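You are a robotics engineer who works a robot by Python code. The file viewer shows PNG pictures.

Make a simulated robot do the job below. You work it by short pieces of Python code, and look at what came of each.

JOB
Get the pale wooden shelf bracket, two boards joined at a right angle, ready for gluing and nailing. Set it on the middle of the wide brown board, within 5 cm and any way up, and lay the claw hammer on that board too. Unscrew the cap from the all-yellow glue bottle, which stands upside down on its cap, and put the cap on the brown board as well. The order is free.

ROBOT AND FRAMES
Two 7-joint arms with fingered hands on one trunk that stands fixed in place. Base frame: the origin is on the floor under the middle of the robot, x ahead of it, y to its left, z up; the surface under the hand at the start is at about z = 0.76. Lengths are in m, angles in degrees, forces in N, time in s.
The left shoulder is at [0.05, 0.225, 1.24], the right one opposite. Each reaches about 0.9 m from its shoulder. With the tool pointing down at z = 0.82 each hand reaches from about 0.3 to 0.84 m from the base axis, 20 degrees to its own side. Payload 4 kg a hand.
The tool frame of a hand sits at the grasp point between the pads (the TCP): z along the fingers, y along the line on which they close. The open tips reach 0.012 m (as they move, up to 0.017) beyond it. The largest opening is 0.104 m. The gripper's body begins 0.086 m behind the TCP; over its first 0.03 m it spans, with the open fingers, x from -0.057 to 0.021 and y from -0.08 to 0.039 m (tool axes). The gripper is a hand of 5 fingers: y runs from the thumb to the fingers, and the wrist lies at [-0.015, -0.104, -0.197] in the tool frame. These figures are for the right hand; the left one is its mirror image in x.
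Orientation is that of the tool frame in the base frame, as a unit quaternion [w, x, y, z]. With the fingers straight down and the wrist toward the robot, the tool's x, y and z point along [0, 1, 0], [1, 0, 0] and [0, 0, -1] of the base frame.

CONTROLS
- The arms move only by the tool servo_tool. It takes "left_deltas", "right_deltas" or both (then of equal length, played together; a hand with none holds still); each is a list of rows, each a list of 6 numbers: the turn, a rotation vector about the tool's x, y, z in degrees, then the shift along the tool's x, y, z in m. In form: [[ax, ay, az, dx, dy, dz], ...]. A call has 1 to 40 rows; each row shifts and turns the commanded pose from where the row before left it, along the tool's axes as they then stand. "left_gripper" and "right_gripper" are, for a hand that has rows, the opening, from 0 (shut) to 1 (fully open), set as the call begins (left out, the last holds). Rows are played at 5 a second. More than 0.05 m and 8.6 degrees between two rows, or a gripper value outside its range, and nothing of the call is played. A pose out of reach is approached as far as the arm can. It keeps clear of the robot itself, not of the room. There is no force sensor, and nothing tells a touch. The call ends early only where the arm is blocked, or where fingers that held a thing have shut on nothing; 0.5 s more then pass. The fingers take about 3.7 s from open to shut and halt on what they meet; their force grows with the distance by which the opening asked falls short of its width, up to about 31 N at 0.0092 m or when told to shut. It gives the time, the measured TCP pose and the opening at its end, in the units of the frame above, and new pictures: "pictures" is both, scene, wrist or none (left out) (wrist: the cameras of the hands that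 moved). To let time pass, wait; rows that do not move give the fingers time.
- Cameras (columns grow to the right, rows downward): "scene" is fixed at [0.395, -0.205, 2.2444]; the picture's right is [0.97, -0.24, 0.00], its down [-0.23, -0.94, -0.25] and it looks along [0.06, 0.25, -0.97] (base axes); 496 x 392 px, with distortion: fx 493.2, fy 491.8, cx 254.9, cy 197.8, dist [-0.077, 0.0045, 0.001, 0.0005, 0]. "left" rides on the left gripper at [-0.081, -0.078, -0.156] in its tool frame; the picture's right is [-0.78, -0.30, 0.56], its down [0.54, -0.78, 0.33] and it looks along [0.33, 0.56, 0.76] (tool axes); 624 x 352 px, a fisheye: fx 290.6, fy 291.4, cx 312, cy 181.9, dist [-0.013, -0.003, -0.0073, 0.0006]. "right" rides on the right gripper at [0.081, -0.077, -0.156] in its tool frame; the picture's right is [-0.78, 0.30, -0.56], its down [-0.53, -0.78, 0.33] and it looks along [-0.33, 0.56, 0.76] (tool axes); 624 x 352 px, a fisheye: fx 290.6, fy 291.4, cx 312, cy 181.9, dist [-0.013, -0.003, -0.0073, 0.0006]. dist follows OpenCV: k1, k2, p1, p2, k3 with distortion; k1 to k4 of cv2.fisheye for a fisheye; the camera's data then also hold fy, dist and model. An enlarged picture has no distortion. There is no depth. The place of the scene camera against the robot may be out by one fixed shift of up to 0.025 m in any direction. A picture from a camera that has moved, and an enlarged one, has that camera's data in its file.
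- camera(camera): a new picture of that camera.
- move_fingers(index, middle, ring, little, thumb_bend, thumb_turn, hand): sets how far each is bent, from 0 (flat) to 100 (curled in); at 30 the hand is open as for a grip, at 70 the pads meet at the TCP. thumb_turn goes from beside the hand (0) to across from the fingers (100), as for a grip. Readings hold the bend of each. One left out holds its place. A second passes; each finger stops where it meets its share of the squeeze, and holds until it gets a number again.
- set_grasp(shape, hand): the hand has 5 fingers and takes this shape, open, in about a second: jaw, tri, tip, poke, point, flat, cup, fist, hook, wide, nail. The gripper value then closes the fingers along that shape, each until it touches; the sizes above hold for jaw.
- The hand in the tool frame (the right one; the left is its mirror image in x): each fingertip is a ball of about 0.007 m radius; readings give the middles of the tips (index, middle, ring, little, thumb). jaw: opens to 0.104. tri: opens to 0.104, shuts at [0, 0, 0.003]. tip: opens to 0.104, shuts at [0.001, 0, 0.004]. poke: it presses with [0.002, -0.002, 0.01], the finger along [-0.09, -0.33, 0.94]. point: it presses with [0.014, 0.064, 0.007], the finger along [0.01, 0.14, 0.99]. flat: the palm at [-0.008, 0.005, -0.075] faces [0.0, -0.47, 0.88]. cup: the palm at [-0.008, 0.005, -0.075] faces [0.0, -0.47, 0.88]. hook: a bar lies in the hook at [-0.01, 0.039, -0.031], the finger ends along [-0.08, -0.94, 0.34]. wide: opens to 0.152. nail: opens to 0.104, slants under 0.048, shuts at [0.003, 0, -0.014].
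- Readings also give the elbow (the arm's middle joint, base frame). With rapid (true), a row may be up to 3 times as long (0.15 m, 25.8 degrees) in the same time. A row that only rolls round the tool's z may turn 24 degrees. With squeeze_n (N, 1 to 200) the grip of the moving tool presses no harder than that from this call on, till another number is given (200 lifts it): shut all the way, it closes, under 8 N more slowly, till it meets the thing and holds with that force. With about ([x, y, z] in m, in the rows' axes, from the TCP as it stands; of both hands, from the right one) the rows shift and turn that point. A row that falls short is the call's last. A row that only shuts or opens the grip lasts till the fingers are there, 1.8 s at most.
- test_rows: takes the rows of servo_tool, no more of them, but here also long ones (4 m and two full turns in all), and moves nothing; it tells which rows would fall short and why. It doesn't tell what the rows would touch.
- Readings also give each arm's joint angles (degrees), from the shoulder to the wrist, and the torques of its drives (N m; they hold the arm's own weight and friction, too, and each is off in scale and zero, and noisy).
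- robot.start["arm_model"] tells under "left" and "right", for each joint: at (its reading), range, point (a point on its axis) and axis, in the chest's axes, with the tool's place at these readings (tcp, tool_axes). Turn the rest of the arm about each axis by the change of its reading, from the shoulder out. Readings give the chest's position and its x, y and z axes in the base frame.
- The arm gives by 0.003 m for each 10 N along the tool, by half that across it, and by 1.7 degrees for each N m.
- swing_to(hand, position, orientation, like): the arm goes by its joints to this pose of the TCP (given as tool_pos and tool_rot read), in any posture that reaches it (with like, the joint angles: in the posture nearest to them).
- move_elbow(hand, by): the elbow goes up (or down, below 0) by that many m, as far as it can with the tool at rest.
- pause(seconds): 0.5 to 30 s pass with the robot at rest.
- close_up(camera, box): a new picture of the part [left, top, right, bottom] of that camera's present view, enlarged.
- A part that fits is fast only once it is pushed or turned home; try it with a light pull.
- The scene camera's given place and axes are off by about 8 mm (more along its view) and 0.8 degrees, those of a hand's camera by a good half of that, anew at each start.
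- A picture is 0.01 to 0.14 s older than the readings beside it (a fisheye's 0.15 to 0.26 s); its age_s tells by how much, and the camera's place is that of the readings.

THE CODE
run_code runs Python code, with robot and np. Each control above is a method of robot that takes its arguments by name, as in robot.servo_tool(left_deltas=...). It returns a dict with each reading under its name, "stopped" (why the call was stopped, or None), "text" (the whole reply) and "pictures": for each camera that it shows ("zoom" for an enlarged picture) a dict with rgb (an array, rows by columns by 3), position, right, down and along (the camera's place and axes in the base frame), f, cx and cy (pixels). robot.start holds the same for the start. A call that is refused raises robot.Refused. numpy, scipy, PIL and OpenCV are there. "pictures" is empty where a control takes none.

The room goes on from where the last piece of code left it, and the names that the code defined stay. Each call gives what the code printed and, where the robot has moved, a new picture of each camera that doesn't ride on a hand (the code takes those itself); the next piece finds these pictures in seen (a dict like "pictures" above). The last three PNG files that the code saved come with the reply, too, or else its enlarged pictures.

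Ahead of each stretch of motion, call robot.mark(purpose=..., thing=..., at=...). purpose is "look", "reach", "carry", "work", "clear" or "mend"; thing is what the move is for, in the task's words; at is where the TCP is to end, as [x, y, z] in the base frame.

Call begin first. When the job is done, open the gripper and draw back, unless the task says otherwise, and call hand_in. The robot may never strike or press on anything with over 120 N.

Request:
begin()

```text
The code runs in /workdir/runs/start0.
clock: 0.0
left_tool_pos: [0.4518, 0.4488, 1.124]
left_tool_rot: [0.0, 0.584, 0.812, 0.0]
left_grip_width: 0.1033
left_shape: jaw
left_bend: [30.0, 30.0, 30.0, 30.0, 30.0, 97.0]
left_fingertips: [[-0.0055, 0.0573, 0.0023], [0.0108, 0.0594, 0.0043], [0.0278, 0.059, 0.0], [0.0426, 0.0571, -0.0191], [-0.0001, -0.0594, 0.0023]]
left_joint angles: [13.4, 78.0, 9.6, 120.6, 64.0, -89.9, 43.5]
left_joint torques: [7.72, 13.89, 8.41, 0.16, -0.57, 0.62, 0.04]
left_elbow: [0.083, 0.5668, 1.1747]
right_tool_pos: [0.538, -0.0004, 1.0265]
right_tool_rot: [0.0, 0.584, 0.812, 0.0]
right_grip_width: 0.1037
right_shape: jaw
right_bend: [30.0, 30.0, 30.0, 30.0, 30.0, 97.0]
right_fingertips: [[0.0062, 0.0574, 0.0033], [-0.0113, 0.0586, 0.0044], [-0.0279, 0.0592, -0.0007], [-0.0422, 0.0569, -0.019], [-0.0005, -0.058, 0.0022]]
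right_joint angles: [52.2, 14.4, -47.7, 107.9, 29.8, -98.6, 39.2]
right_joint torques: [17.67, -1.0, 3.66, 4.22, -0.54, 0.66, -0.14]
right_elbow: [0.3263, -0.2982, 1.0422]
chest position: [0.0008, 0.0003, 1.2392]
chest axes: [[1.0, 0.0, 0.0], [0.0, 1.0, 0.0], [0.0, 0.0, 1.0]]
at 0 s; pictures: scene
```

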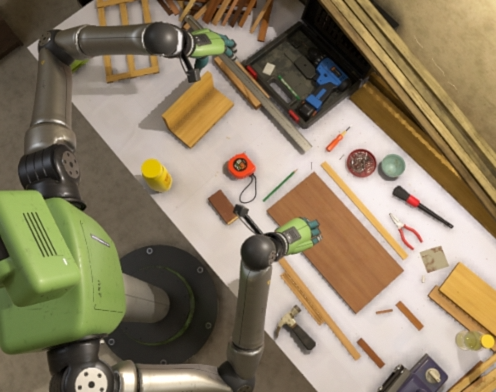

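```python
from PIL import Image
import json
print(robot.start.keys())
print(robot.start['arm_model'])
p=robot.start['pictures']['scene']
print({k:v for k,v in p.items() if k!='rgb'})
def save(p,n,s=1):
    im=Image.fromarray(np.asarray(p['rgb']).astype('uint8'))
    if s!=1: im=im.resize((int(im.width*s),int(im.height*s)),Image.LANCZOS)
    im.save(n)
r=robot.close_up(camera='scene',box=[0,0,496,392]); 
z=r['pictures']['zoom']; print({k:v for k,v in z.items() if k!='rgb'}, z['rgb'].shape); save(z,'a.png')
r=robot.camera(camera='left'); save(r['pictures']['left'],'l.png',2);L0=r['pictures']['left']
r=robot.camera(camera='right'); save(r['pictures']['right'],'r.png',2);R0=r['pictures']['right']
print({k:v for k,v in R0.items() if k!='rgb'})
```

```text
dict_keys(['stopped', 'text', 'clock', 'left_tool_pos', 'left_tool_rot', 'left_grip_width', 'left_shape', 'left_bend', 'left_fingertips', 'left_joint angles', 'left_joint torques', 'left_elbow', 'right_tool_pos', 'right_tool_rot', 'right_grip_width', 'right_shape', 'right_bend', 'right_fingertips', 'right_joint angles', 'right_joint torques', 'right_elbow', 'chest position', 'chest axes', 'pictures', 'arm_model'])
{'left': {'at': [13.39, 78.01, 9.57, 120.6, 64.04, -89.94, 43.51], 'range': [[-66.0, 170.0], [-23.0, 147.0], [-147.0, 147.0], [2.0, 144.0], [-164.0, 164.0], [-115.0, 115.0], [-172.0, 172.0]], 'point': [[0.05, 0.155, 0.0], [0.05, 0.225, 0.0], [0.0551, 0.3277, -0.0212], [0.0853, 0.5681, -0.063], [0.1767, 0.5358, -0.0166], [0.3492, 0.4307, 0.0812], [0.3806, 0.4413, 0.0373]], 'axis': [[0.0, -1.0, 0.0], [0.9728, 0.0, 0.2316], [-0.0481, -0.9782, 0.2021], [0.3851, -0.2049, -0.8999], [-0.7688, 0.4682, -0.4356], [-0.2904, -0.8625, -0.4144], [-0.5705, -0.1916, 0.7987]], 'slides': [False, False, False, False, False, False, False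], 'tcp': [0.453, 0.4498, -0.1161], 'tool_axes': [[-0.3183, 0.948, 0.0001], [0.948, 0.3183, 0.0], [0.0, 0.0001, -1.0]]}, 'right': {'at': [52.22, 14.43, -47.7, 107.86, 29.77, -98.58, 39.19], 'range': [[-66.0, 170.0], [-23.0, 147.0], [-147.0, 147.0], [2.0, 144.0], [-164.0, 164.0], [-115.0, 115.0], [-172.0, 172.0]], 'point': [[0.05, -0.155, 0.0], [0.05, -0.225, 0.0], [0.1304, -0.2512, -0.0623], [0.3291, -0.2979, -0.1993], [0.3784, -0.2182, -0.1467], [0.4449, -0.048, -0.0164], [0.4762, -0.0375, -0.0603]], 'axis': [[0.0, -1.0, 0.0], [-0.6126, 0.0, -0.7904], [0.7654, -0.2491, -0.5933], [0.3206, -0.6518, 0.6873], [0.2964, 0.7582, 0.5807], [0.7251, -0.5744, 0.3799], [0.5705, 0.1919, -0.7986]], 'slides': [False, False, False, False, False, False, False], 'tcp': [0.5391, -0.0005, -0.2136], 'tool_axes': [[-0.3182, 0.948, 0.0005], [0.948, 0.3182, 0.0001], [-0.0001, 0.0005, -1.0]]}}
{'position': array([ 0.395 , -0.205 ,  2.2444]), 'right': array([ 0.9704, -0.2417,  0.    ]), 'down': array([-0.2338, -0.9385, -0.2539]), 'along': array([ 0.0614,  0.2464, -0.9672]), 'f': 493.2, 'cx': 254.9, 'cy': 197.8, 'fy': 491.8, 'dist': array([-0.077 ,  0.0045,  0.001 ,  0.0005,  0.    ]), 'model': 'radial', 'age_s': 0.046}
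{'position': array([ 0.395 , -0.205 ,  2.2444]), 'right': array([ 0.9704, -0.2417,  0.    ]), 'down': array([-0.2338, -0.9385, -0.2539]), 'along': array([ 0.0614,  0.2464, -0.9672]), 'f': 469.7, 'cx': 253.5, 'cy': 196.1, 'age_s': 0.046} (388, 496, 3)
{'position': array([0.4389, 0.0519, 1.182 ]), 'right': array([ 0.5279, -0.6412,  0.557 ]), 'down': array([-0.5657, -0.7546, -0.3324]), 'along': array([ 0.6334, -0.1396, -0.7611]), 'f': 290.6, 'cx': 312.0, 'cy': 181.9, 'fy': 291.4, 'dist': array([-0.013 , -0.003 , -0.0073,  0.0006]), 'model': 'fisheye', 'age_s': 0.224}
at 0 s; pictures: a.png, l.png, r.png
```

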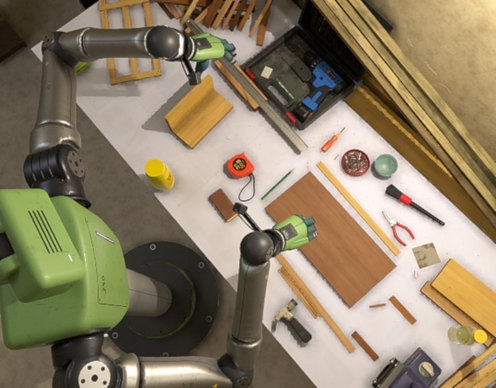

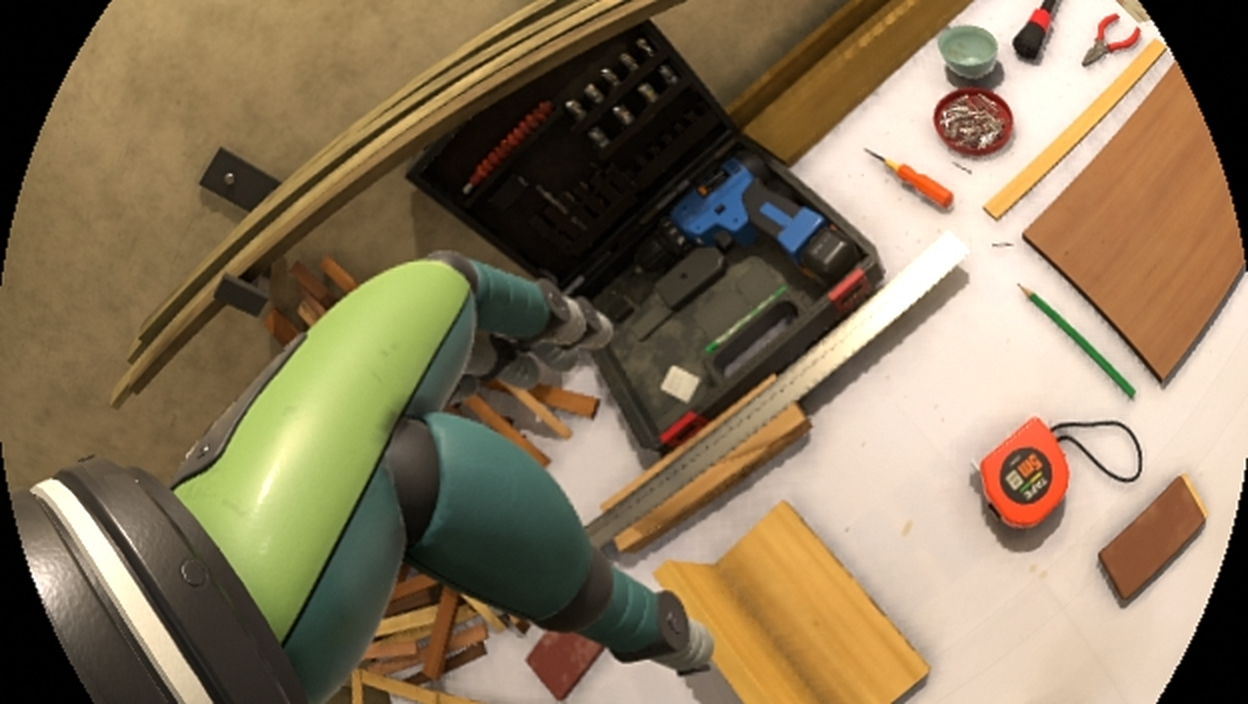

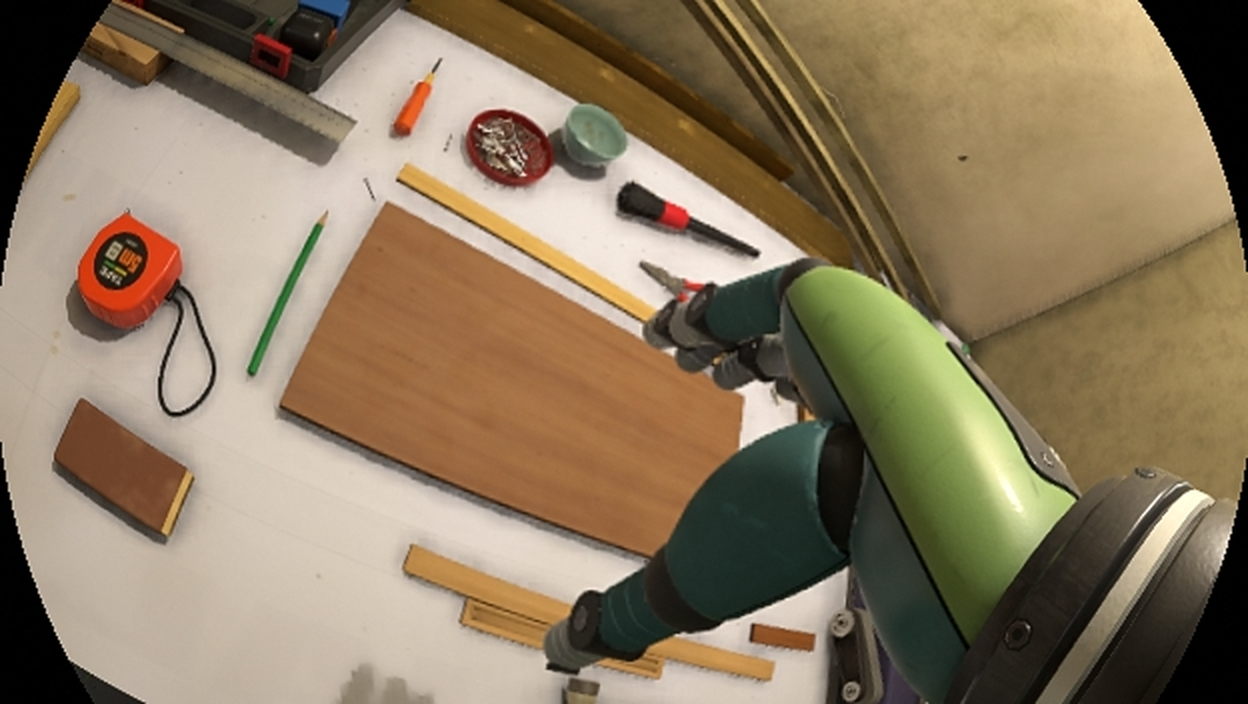

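```python
Z={}
def zoom(name,box,cam='scene',s=2):
    r=robot.close_up(camera=cam,box=box); z=r['pictures']['zoom']; Z[name]=z; save(z,name+'.png',s)
    print(name,z['rgb'].shape,{k:v for k,v in z.items() if k not in('rgb',)})
    return z
zoom('bottle',[120,145,200,210]);zoom('bracket',[148,68,248,153]);zoom('hammer',[255,295,335,360])
```

```text
bottle (388, 496, 3) {'position': array([ 0.395 , -0.205 ,  2.2444]), 'right': array([ 0.9704, -0.2417,  0.    ]), 'down': array([-0.2338, -0.9385, -0.2539]), 'along': array([ 0.0614,  0.2464, -0.9672]), 'f': 2915.1, 'cx': 811.9, 'cy': 315.1, 'age_s': 0.046}
bracket (388, 496, 3) {'position': array([ 0.395 , -0.205 ,  2.2444]), 'right': array([ 0.9704, -0.2417,  0.    ]), 'down': array([-0.2338, -0.9385, -0.2539]), 'along': array([ 0.0614,  0.2464, -0.9672]), 'f': 2210.8, 'cx': 505.4, 'cy': 589.4, 'age_s': 0.046}
hammer (388, 496, 3) {'position': array([ 0.395 , -0.205 ,  2.2444]), 'right': array([ 0.9704, -0.2417,  0.    ]), 'down': array([-0.2338, -0.9385, -0.2539]), 'along': array([ 0.0614,  0.2464, -0.9672]), 'f': 2877.7, 'cx': 11.9, 'cy': -570.3, 'age_s': 0.046}
at 0 s; pictures: bottle.png, bracket.png, hammer.png
```

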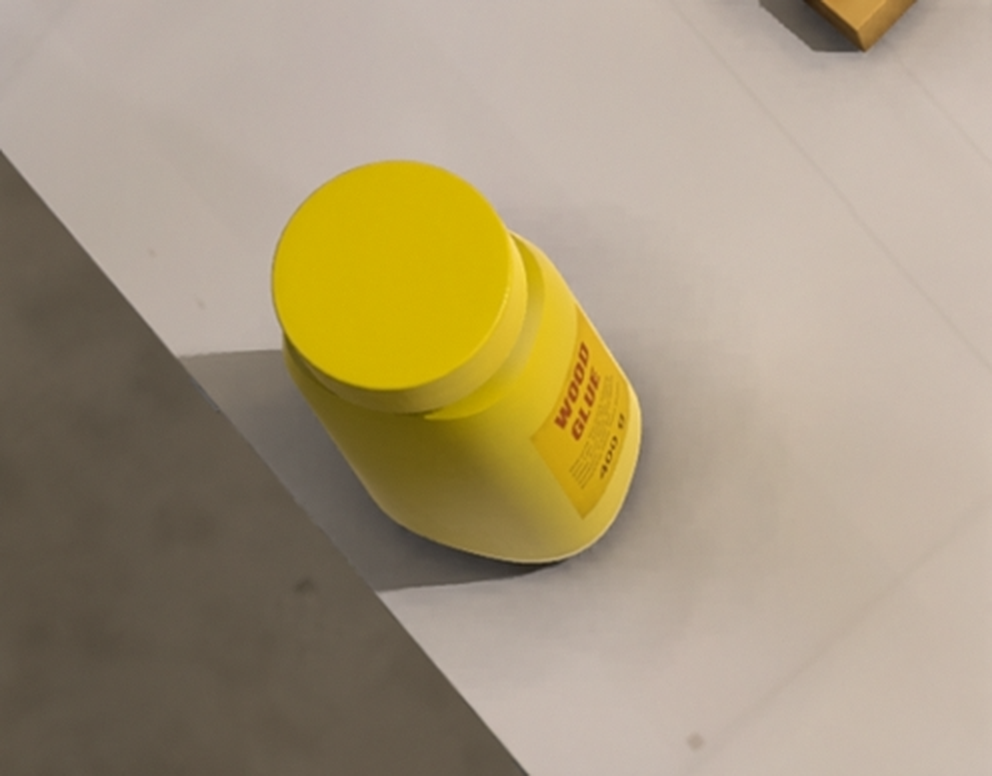

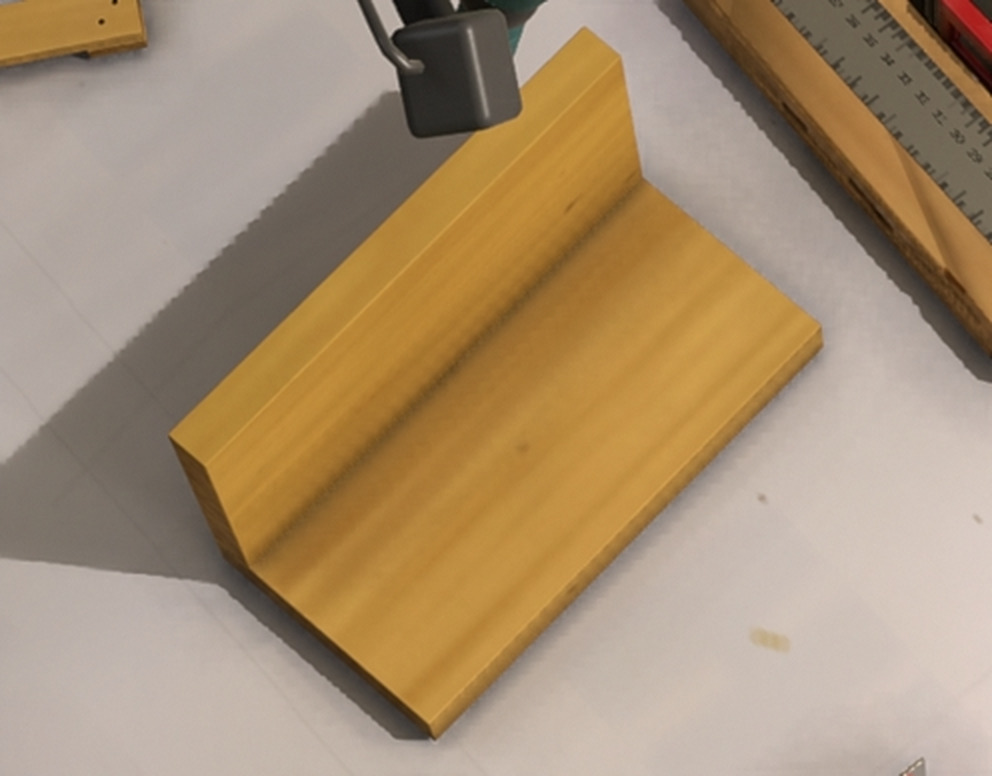

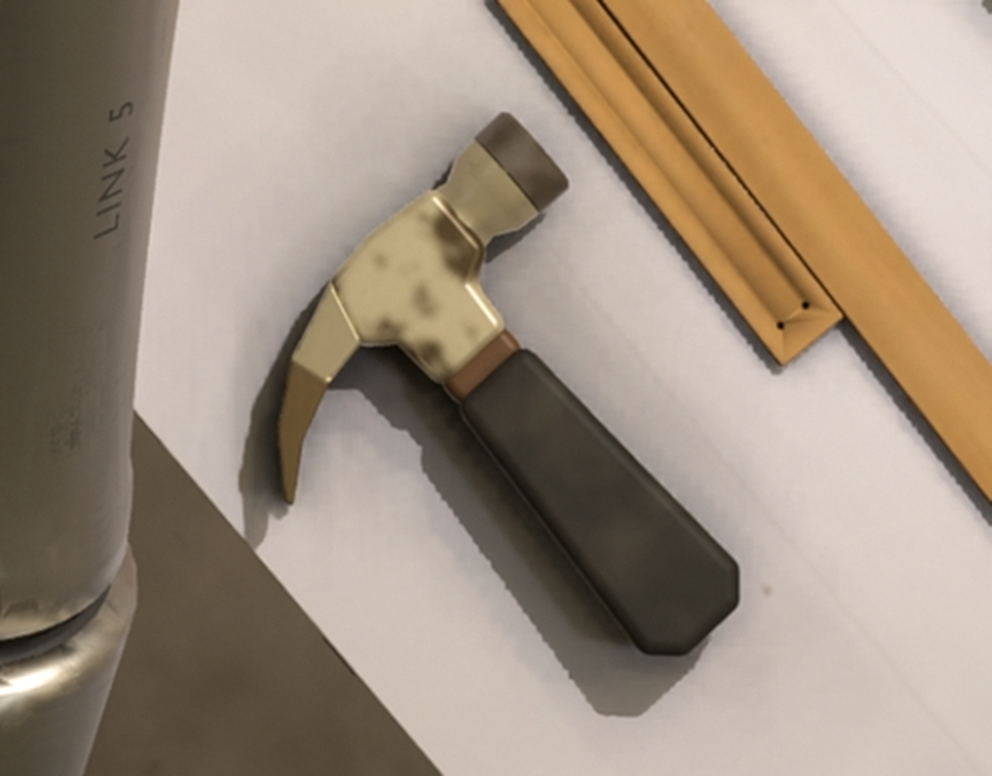

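```python
zoom('b2',[435,305,496,370]);zoom('b3',[40,30,130,100]);zoom('board',[250,160,420,325])
```

```text
b2 (388, 496, 3) {'position': array([ 0.395 , -0.205 ,  2.2444]), 'right': array([ 0.9704, -0.2417,  0.    ]), 'down': array([-0.2338, -0.9385, -0.2539]), 'along': array([ 0.0614,  0.2464, -0.9672]), 'f': 2795.2, 'cx': -971.4, 'cy': -617.2, 'age_s': 0.046}
b3 (388, 496, 3) {'position': array([ 0.395 , -0.205 ,  2.2444]), 'right': array([ 0.9704, -0.2417,  0.    ]), 'down': array([-0.2338, -0.9385, -0.2539]), 'along': array([ 0.0614,  0.2464, -0.9672]), 'f': 2587.1, 'cx': 1157.1, 'cy': 906.8, 'age_s': 0.046}
board (388, 496, 3) {'position': array([ 0.395 , -0.205 ,  2.2444]), 'right': array([ 0.9704, -0.2417,  0.    ]), 'down': array([-0.2338, -0.9385, -0.2539]), 'along': array([ 0.0614,  0.2464, -0.9672]), 'f': 1142.5, 'cx': 59.9, 'cy': 88.7, 'age_s': 0.046}
at 0 s; pictures: b2.png, b3.png, board.png
```

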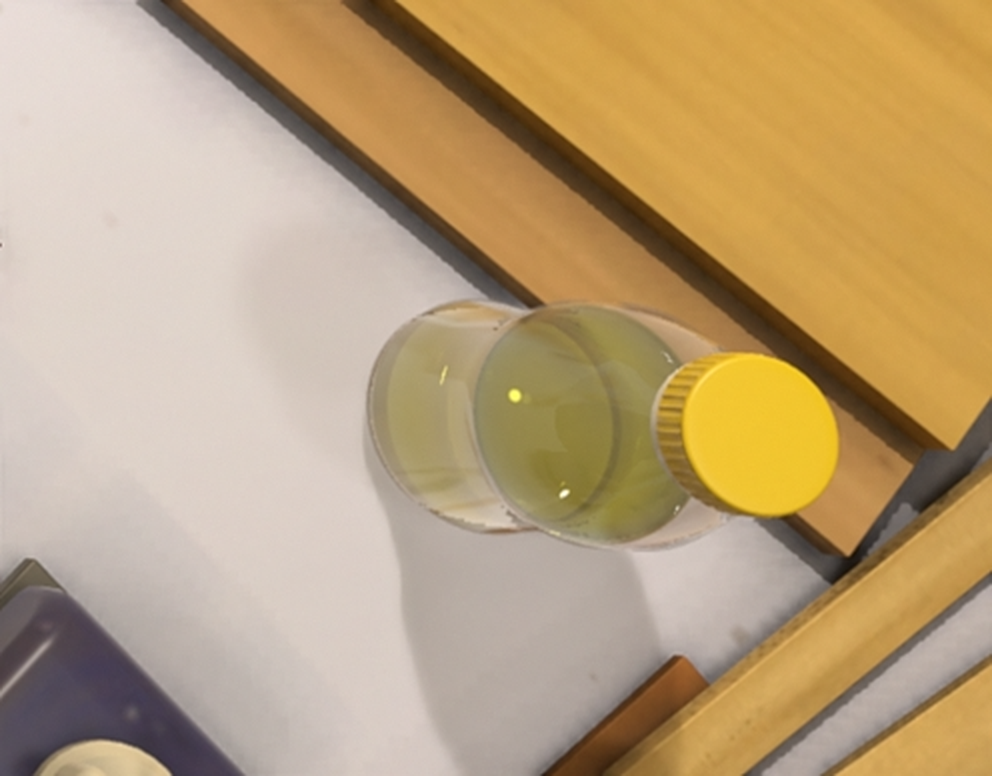

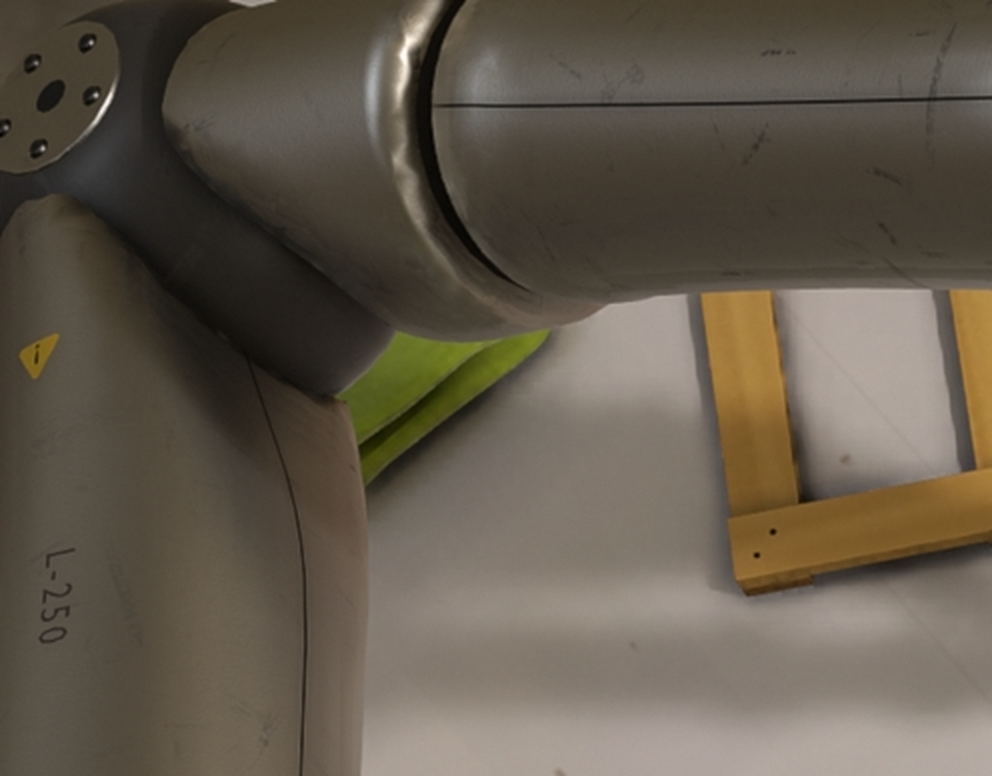

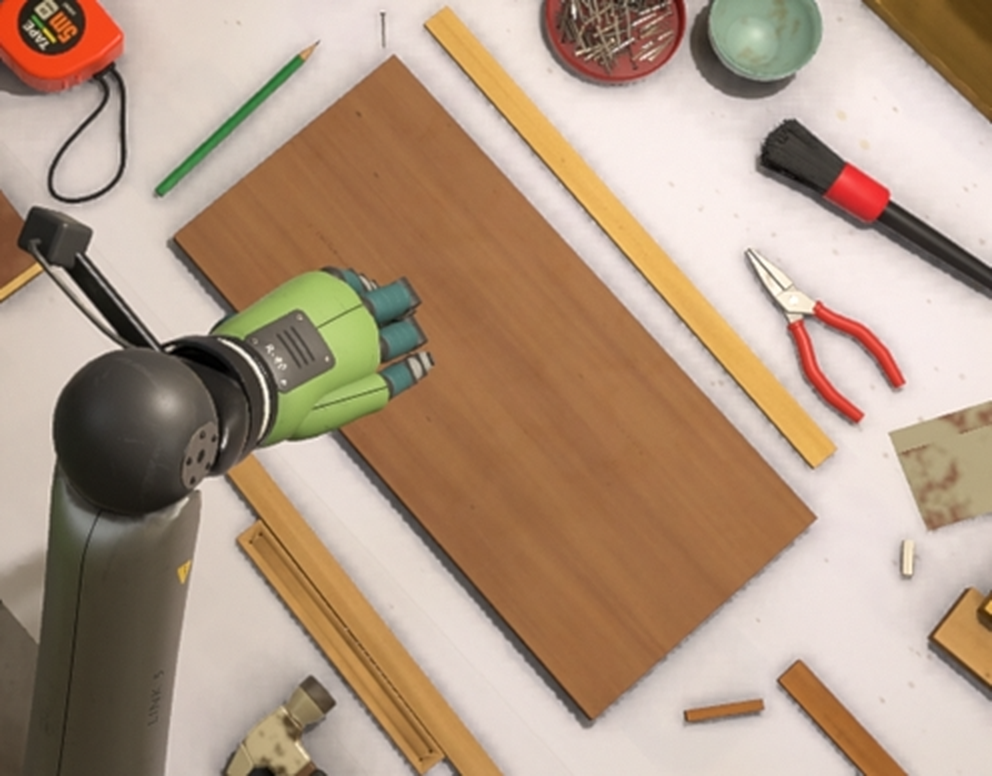

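```python
import cv2
from scipy.spatial.transform import Rotation as Rot
np.set_printoptions(precision=4,suppress=True,linewidth=160)
def camR(p): return np.array([p['right'],p['down'],p['along']]).T
def ray(p,u,v):
    m=p.get('model'); K=np.array([[p['f'],0,p['cx']],[0,p.get('fy',p['f']),p['cy']],[0,0,1.]])
    pt=np.array([[[u,v]]],float)
    if m=='fisheye': x,y=cv2.fisheye.undistortPoints(pt,K,np.array(p['dist'],float))[0,0]
    elif m=='radial': x,y=cv2.undistortPoints(pt,K,np.array(p['dist'],float))[0,0]
    else: x,y=(u-p['cx'])/p['f'],(v-p['cy'])/p['f']
    d=camR(p)@np.array([x,y,1.]); return np.array(p['position']),d/np.linalg.norm(d)
def onz(p,u,v,z,s=1):
    o,d=ray(p,(u+.5)/s-.5,(v+.5)/s-.5); return o+d*(z-o[2])/d[2]
def proj(p,X,s=1):
    X=np.atleast_2d(X).astype(float); c=(X-np.array(p['position']))@camR(p)
    m=p.get('model'); K=np.array([[p['f'],0,p['cx']],[0,p.get('fy',p['f']),p['cy']],[0,0,1.]])
    if m=='fisheye':
        r=np.hypot(c[:,0],c[:,1]); th=np.arctan2(r,c[:,2]); k=p['dist']; td=th*(1+k[0]*th**2+k[1]*th**4+k[2]*th**6+k[3]*th**8)
        uv=np.c_[K[0,0]*td*c[:,0]/r+K[0,2],K[1,1]*td*c[:,1]/r+K[1,2]]
    else:
        uv=cv2.projectPoints(c,np.zeros(3),np.zeros(3),K,np.array(p['dist'],float) if m=='radial' else np.zeros(5))[0][:,0]
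    return (uv+.5)*s-.5
def tri(obs):
    A=np.zeros((3,3));b=np.zeros(3);rs=[]
    for p,u,v,s in obs:
        o,d=ray(p,(u+.5)/s-.5,(v+.5)/s-.5);M=np.eye(3)-np.outer(d,d);A+=M;b+=M@o;rs.append((o,M))
    X=np.linalg.solve(A,b); return X,[round(float(np.linalg.norm(M@(X-o))),4) for o,M in rs]
B=Z['board']
print('board corners')
print(tri([(B,394,54,2),(R0,387,201,2),(L0,1024,235,2)]),tri([(R0,387,201,2),(L0,1024,235,2)]))
print(tri([(B,173,238,2),(R0,279,405,2),(L0,1163,378,2)]),tri([(R0,279,405,2),(L0,1163,378,2)]))
print(tri([(B,816,518,2),(R0,743,397,2)]))
print('pencil tip',tri([(B,319,41,2),(R0,327,210,2),(L0,1018,283,2)]),tri([(R0,327,210,2),(L0,1018,283,2)]))
print('nail',tri([(B,383,29,2),(R0,369,188,2),(L0,1002,245,2)]),tri([(R0,369,188,2),(L0,1002,245,2)]))
for uv in [(394,54),(173,238),(591,719),(816,518)]: print(onz(B,*uv,0.772,2))
K=Z['bracket']
print('bracket')
print(tri([(K,820,325,2),(L0,783,501,2)]),tri([(K,432,720,2),(L0,929,668,2)]),tri([(K,643,177,2),(L0,718,563,2)]),tri([(K,621,58,2),(L0,666,562,2)]),tri([(K,770,640,2),(L0,907,528,2)]))
for uv in [(435,738),(822,346),(224,556)]: print(onz(K,*uv,0.76,2))
for z in (0.84,0.85,0.86): print(z,[onz(K,*uv,z,2) for uv in [(170,436),(206,466),(586,27),(621,58)]])
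print('bottle')
T=Z['bottle']
for z in (0.88,0.9,0.92,0.94): print(z,onz(T,391,274,z,2),np.linalg.norm(onz(T,273,274,z,2)-onz(T,509,274,z,2)))
for uv in [(385,515),(540,562),(600,535),(641,430)]: print(onz(T,*uv,0.76,2))
print('edge',onz(T,0,150,.76,2),onz(T,528,776,.76,2),onz(Z['hammer'],135,410,.76,2),onz(Z['hammer'],442,776,.76,2))
H=Z['hammer']
for uv in [(535,150),(290,500),(385,235),(492,375),(705,635)]: print(onz(H,*uv,0.775,2))
```

```text
board corners
(array([0.6923, 0.2176, 0.7719]), [0.0083, 0.0057, 0.0033]) (array([0.6925, 0.2214, 0.7752]), [0.0017, 0.0017])
(array([0.5182, 0.1306, 0.7644]), [0.0086, 0.0063, 0.0033]) (array([0.5191, 0.135 , 0.7732]), [0.0004, 0.0004])
(array([ 0.8726, -0.1495,  0.7702]), [0.0084, 0.0084])
pencil tip (array([0.6471, 0.2411, 0.7651]), [0.0089, 0.0049, 0.0043]) (array([0.6481, 0.2452, 0.7679]), [0.0003, 0.0003])
nail (array([0.6926, 0.2408, 0.7626]), [0.01, 0.0057, 0.0047]) (array([0.694 , 0.2455, 0.765 ]), [0.0007, 0.0007])
[0.6889 0.2094 0.772 ]
[0.5124 0.1218 0.772 ]
[ 0.6902 -0.2417  0.772 ]
[ 0.8668 -0.1565  0.772 ]
bracket
(array([0.5049, 0.5168, 0.7399]), [0.0052, 0.0052]) (array([0.3291, 0.3958, 0.7388]), [0.0005, 0.0005]) (array([0.4541, 0.5935, 0.7359]), [0.0047, 0.0047]) (array([0.4457, 0.5445, 0.9205]), [0.007, 0.007]) (array([0.4587, 0.4045, 0.721 ]), [0.0037, 0.0037])
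[0.3292 0.3806 0.76  ]
[0.4982 0.4951 0.76  ]
[0.27   0.4671 0.76  ]
0.84 [array([0.2675, 0.4788, 0.84  ]), array([0.2773, 0.4649, 0.84  ]), array([0.4402, 0.5965, 0.84  ]), array([0.4495, 0.5817, 0.84  ])]
0.85 [array([0.2684, 0.4739, 0.85  ]), array([0.2781, 0.4601, 0.85  ]), array([0.4399, 0.5908, 0.85  ]), array([0.4491, 0.5761, 0.85  ])]
0.86 [array([0.2693, 0.4691, 0.86  ]), array([0.279 , 0.4554, 0.86  ]), array([0.4395, 0.5851, 0.86  ]), array([0.4487, 0.5705, 0.86  ])]
bottle
0.88 [0.2092 0.3039 0.88  ] 0.05803718378402092
0.9 [0.212  0.2964 0.9   ] 0.05718644816713409
0.92 [0.2147 0.289  0.92  ] 0.05633571255024727
0.94 [0.2174 0.2815 0.94  ] 0.055484976933360394
[0.1787 0.2831 0.76  ]
[0.2159 0.2606 0.76  ]
[0.2328 0.264  0.76  ]
[0.2491 0.2898 0.76  ]
edge [0.0975 0.4085 0.76  ] [0.2015 0.2043 0.76  ] [ 0.4195 -0.2208  0.76  ] [ 0.4712 -0.323   0.76  ]
[ 0.5314 -0.1841  0.775 ]
[ 0.4509 -0.2505  0.775 ]
[ 0.4899 -0.195   0.775 ]
[ 0.5068 -0.2338  0.775 ]
[ 0.5413 -0.3057  0.775 ]
at 0 s; pictures: none, as the robot has not moved
```

```python
def zavg(name,box,cam='scene',n=4,s=2,gain=None):
    ims=[]
    for i in range(n):
        z=robot.close_up(camera=cam,box=box)['pictures']['zoom']; ims.append(np.asarray(z['rgb'],float))
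    z=dict(z); z['rgb']=np.mean(ims,0); Z[name]=z; save(z,name+'.png',s); return z
z=zavg('bot2',[132,155,182,197])
a=z['rgb']; g=cv2.createCLAHE(4,(4,4)).apply(cv2.cvtColor(a.astype('uint8'),cv2.COLOR_RGB2GRAY)); Image.fromarray(g).resize((992,776),Image.LANCZOS).save('bot2g.png')
zavg('wide',[60,60,280,250],n=1)
```

```text
at 0 s; pictures: bot2.png, bot2g.png, wide.png
```

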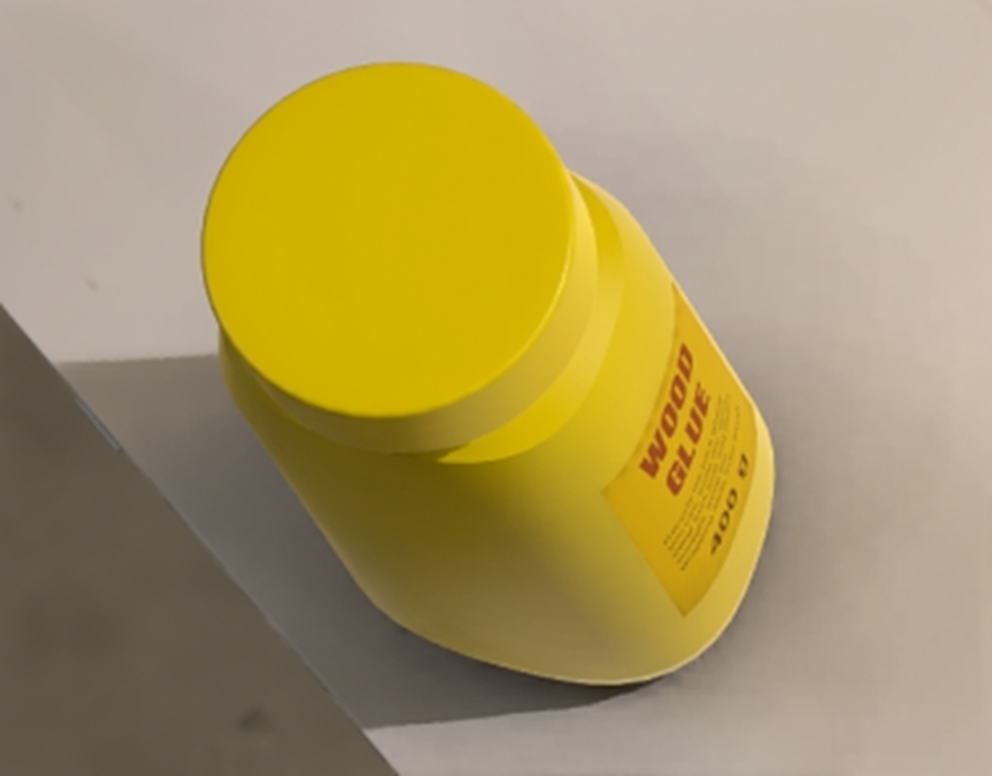

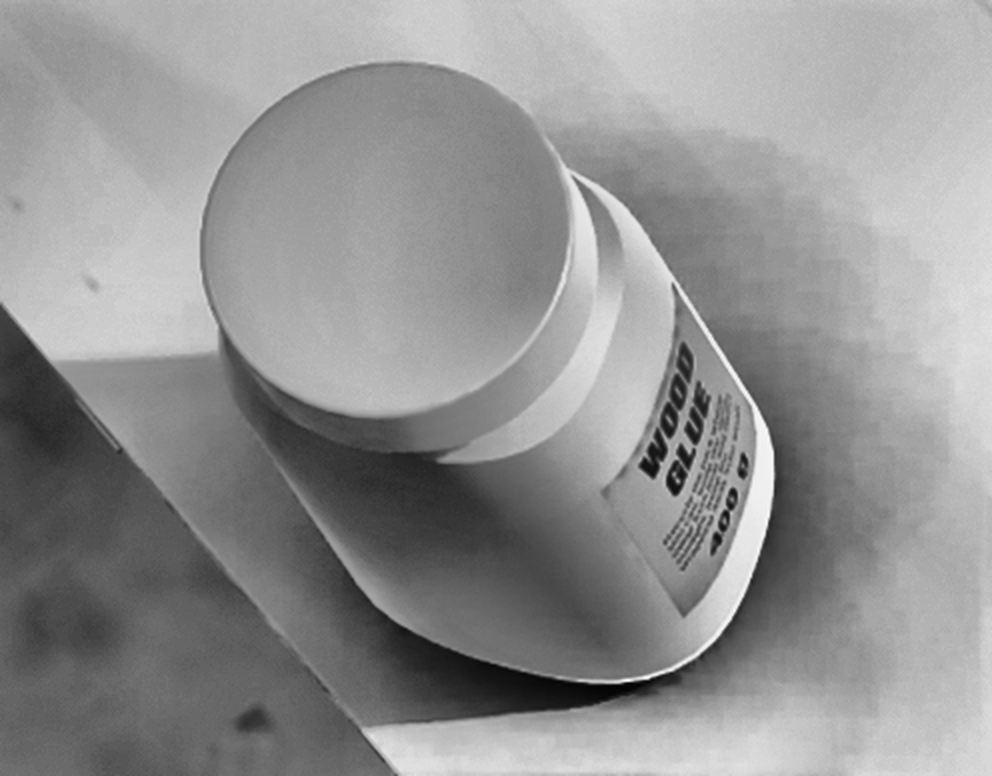

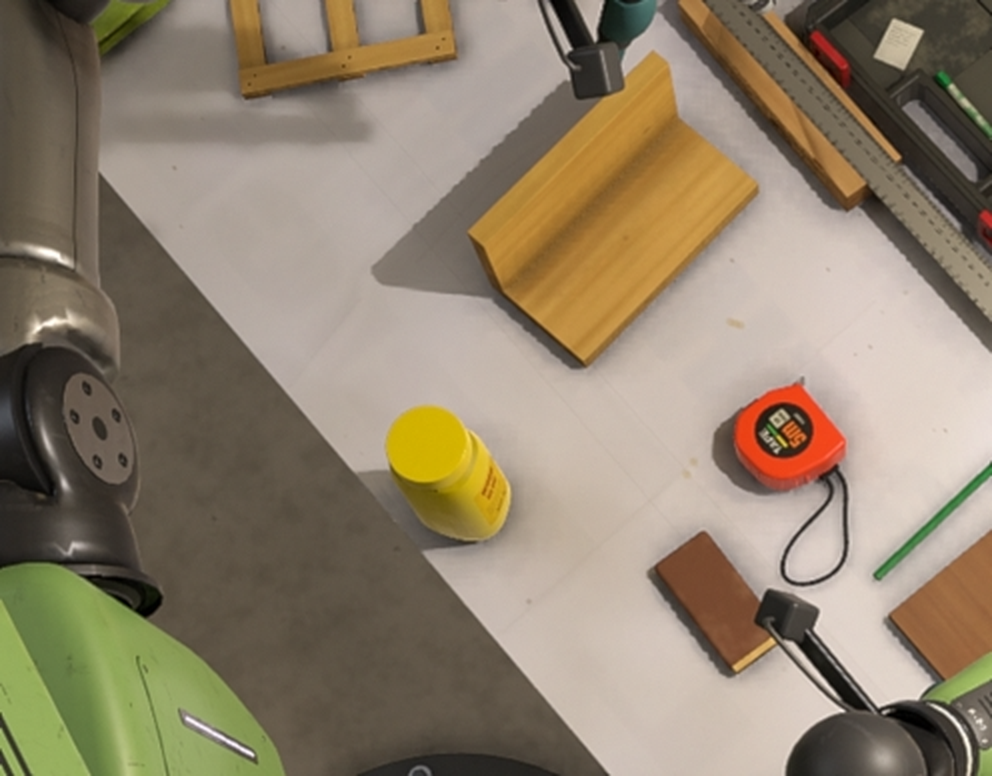

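```python
zavg('Lb',[315,235,485,352],cam='left',n=2)
zavg('Lt',[430,60,624,310],cam='left',n=2)
zavg('Rt',[20,20,280,280],cam='right',n=2)
print(Z['Lb']['rgb'].shape,{k:v for k,v in Z['Lb'].items() if k!='rgb'})
```

```text
(624, 624, 3) {'position': array([0.4066, 0.3474, 1.281 ]), 'right': array([-0.0345, -0.8299, -0.5568]), 'down': array([-0.9059,  0.2614, -0.3334]), 'along': array([ 0.4222,  0.4929, -0.7607]), 'f': 785.9, 'cx': -8.5, 'cy': -70.6, 'age_s': 0.197}
at 0 s; pictures: Lb.png, Lt.png, Rt.png
```

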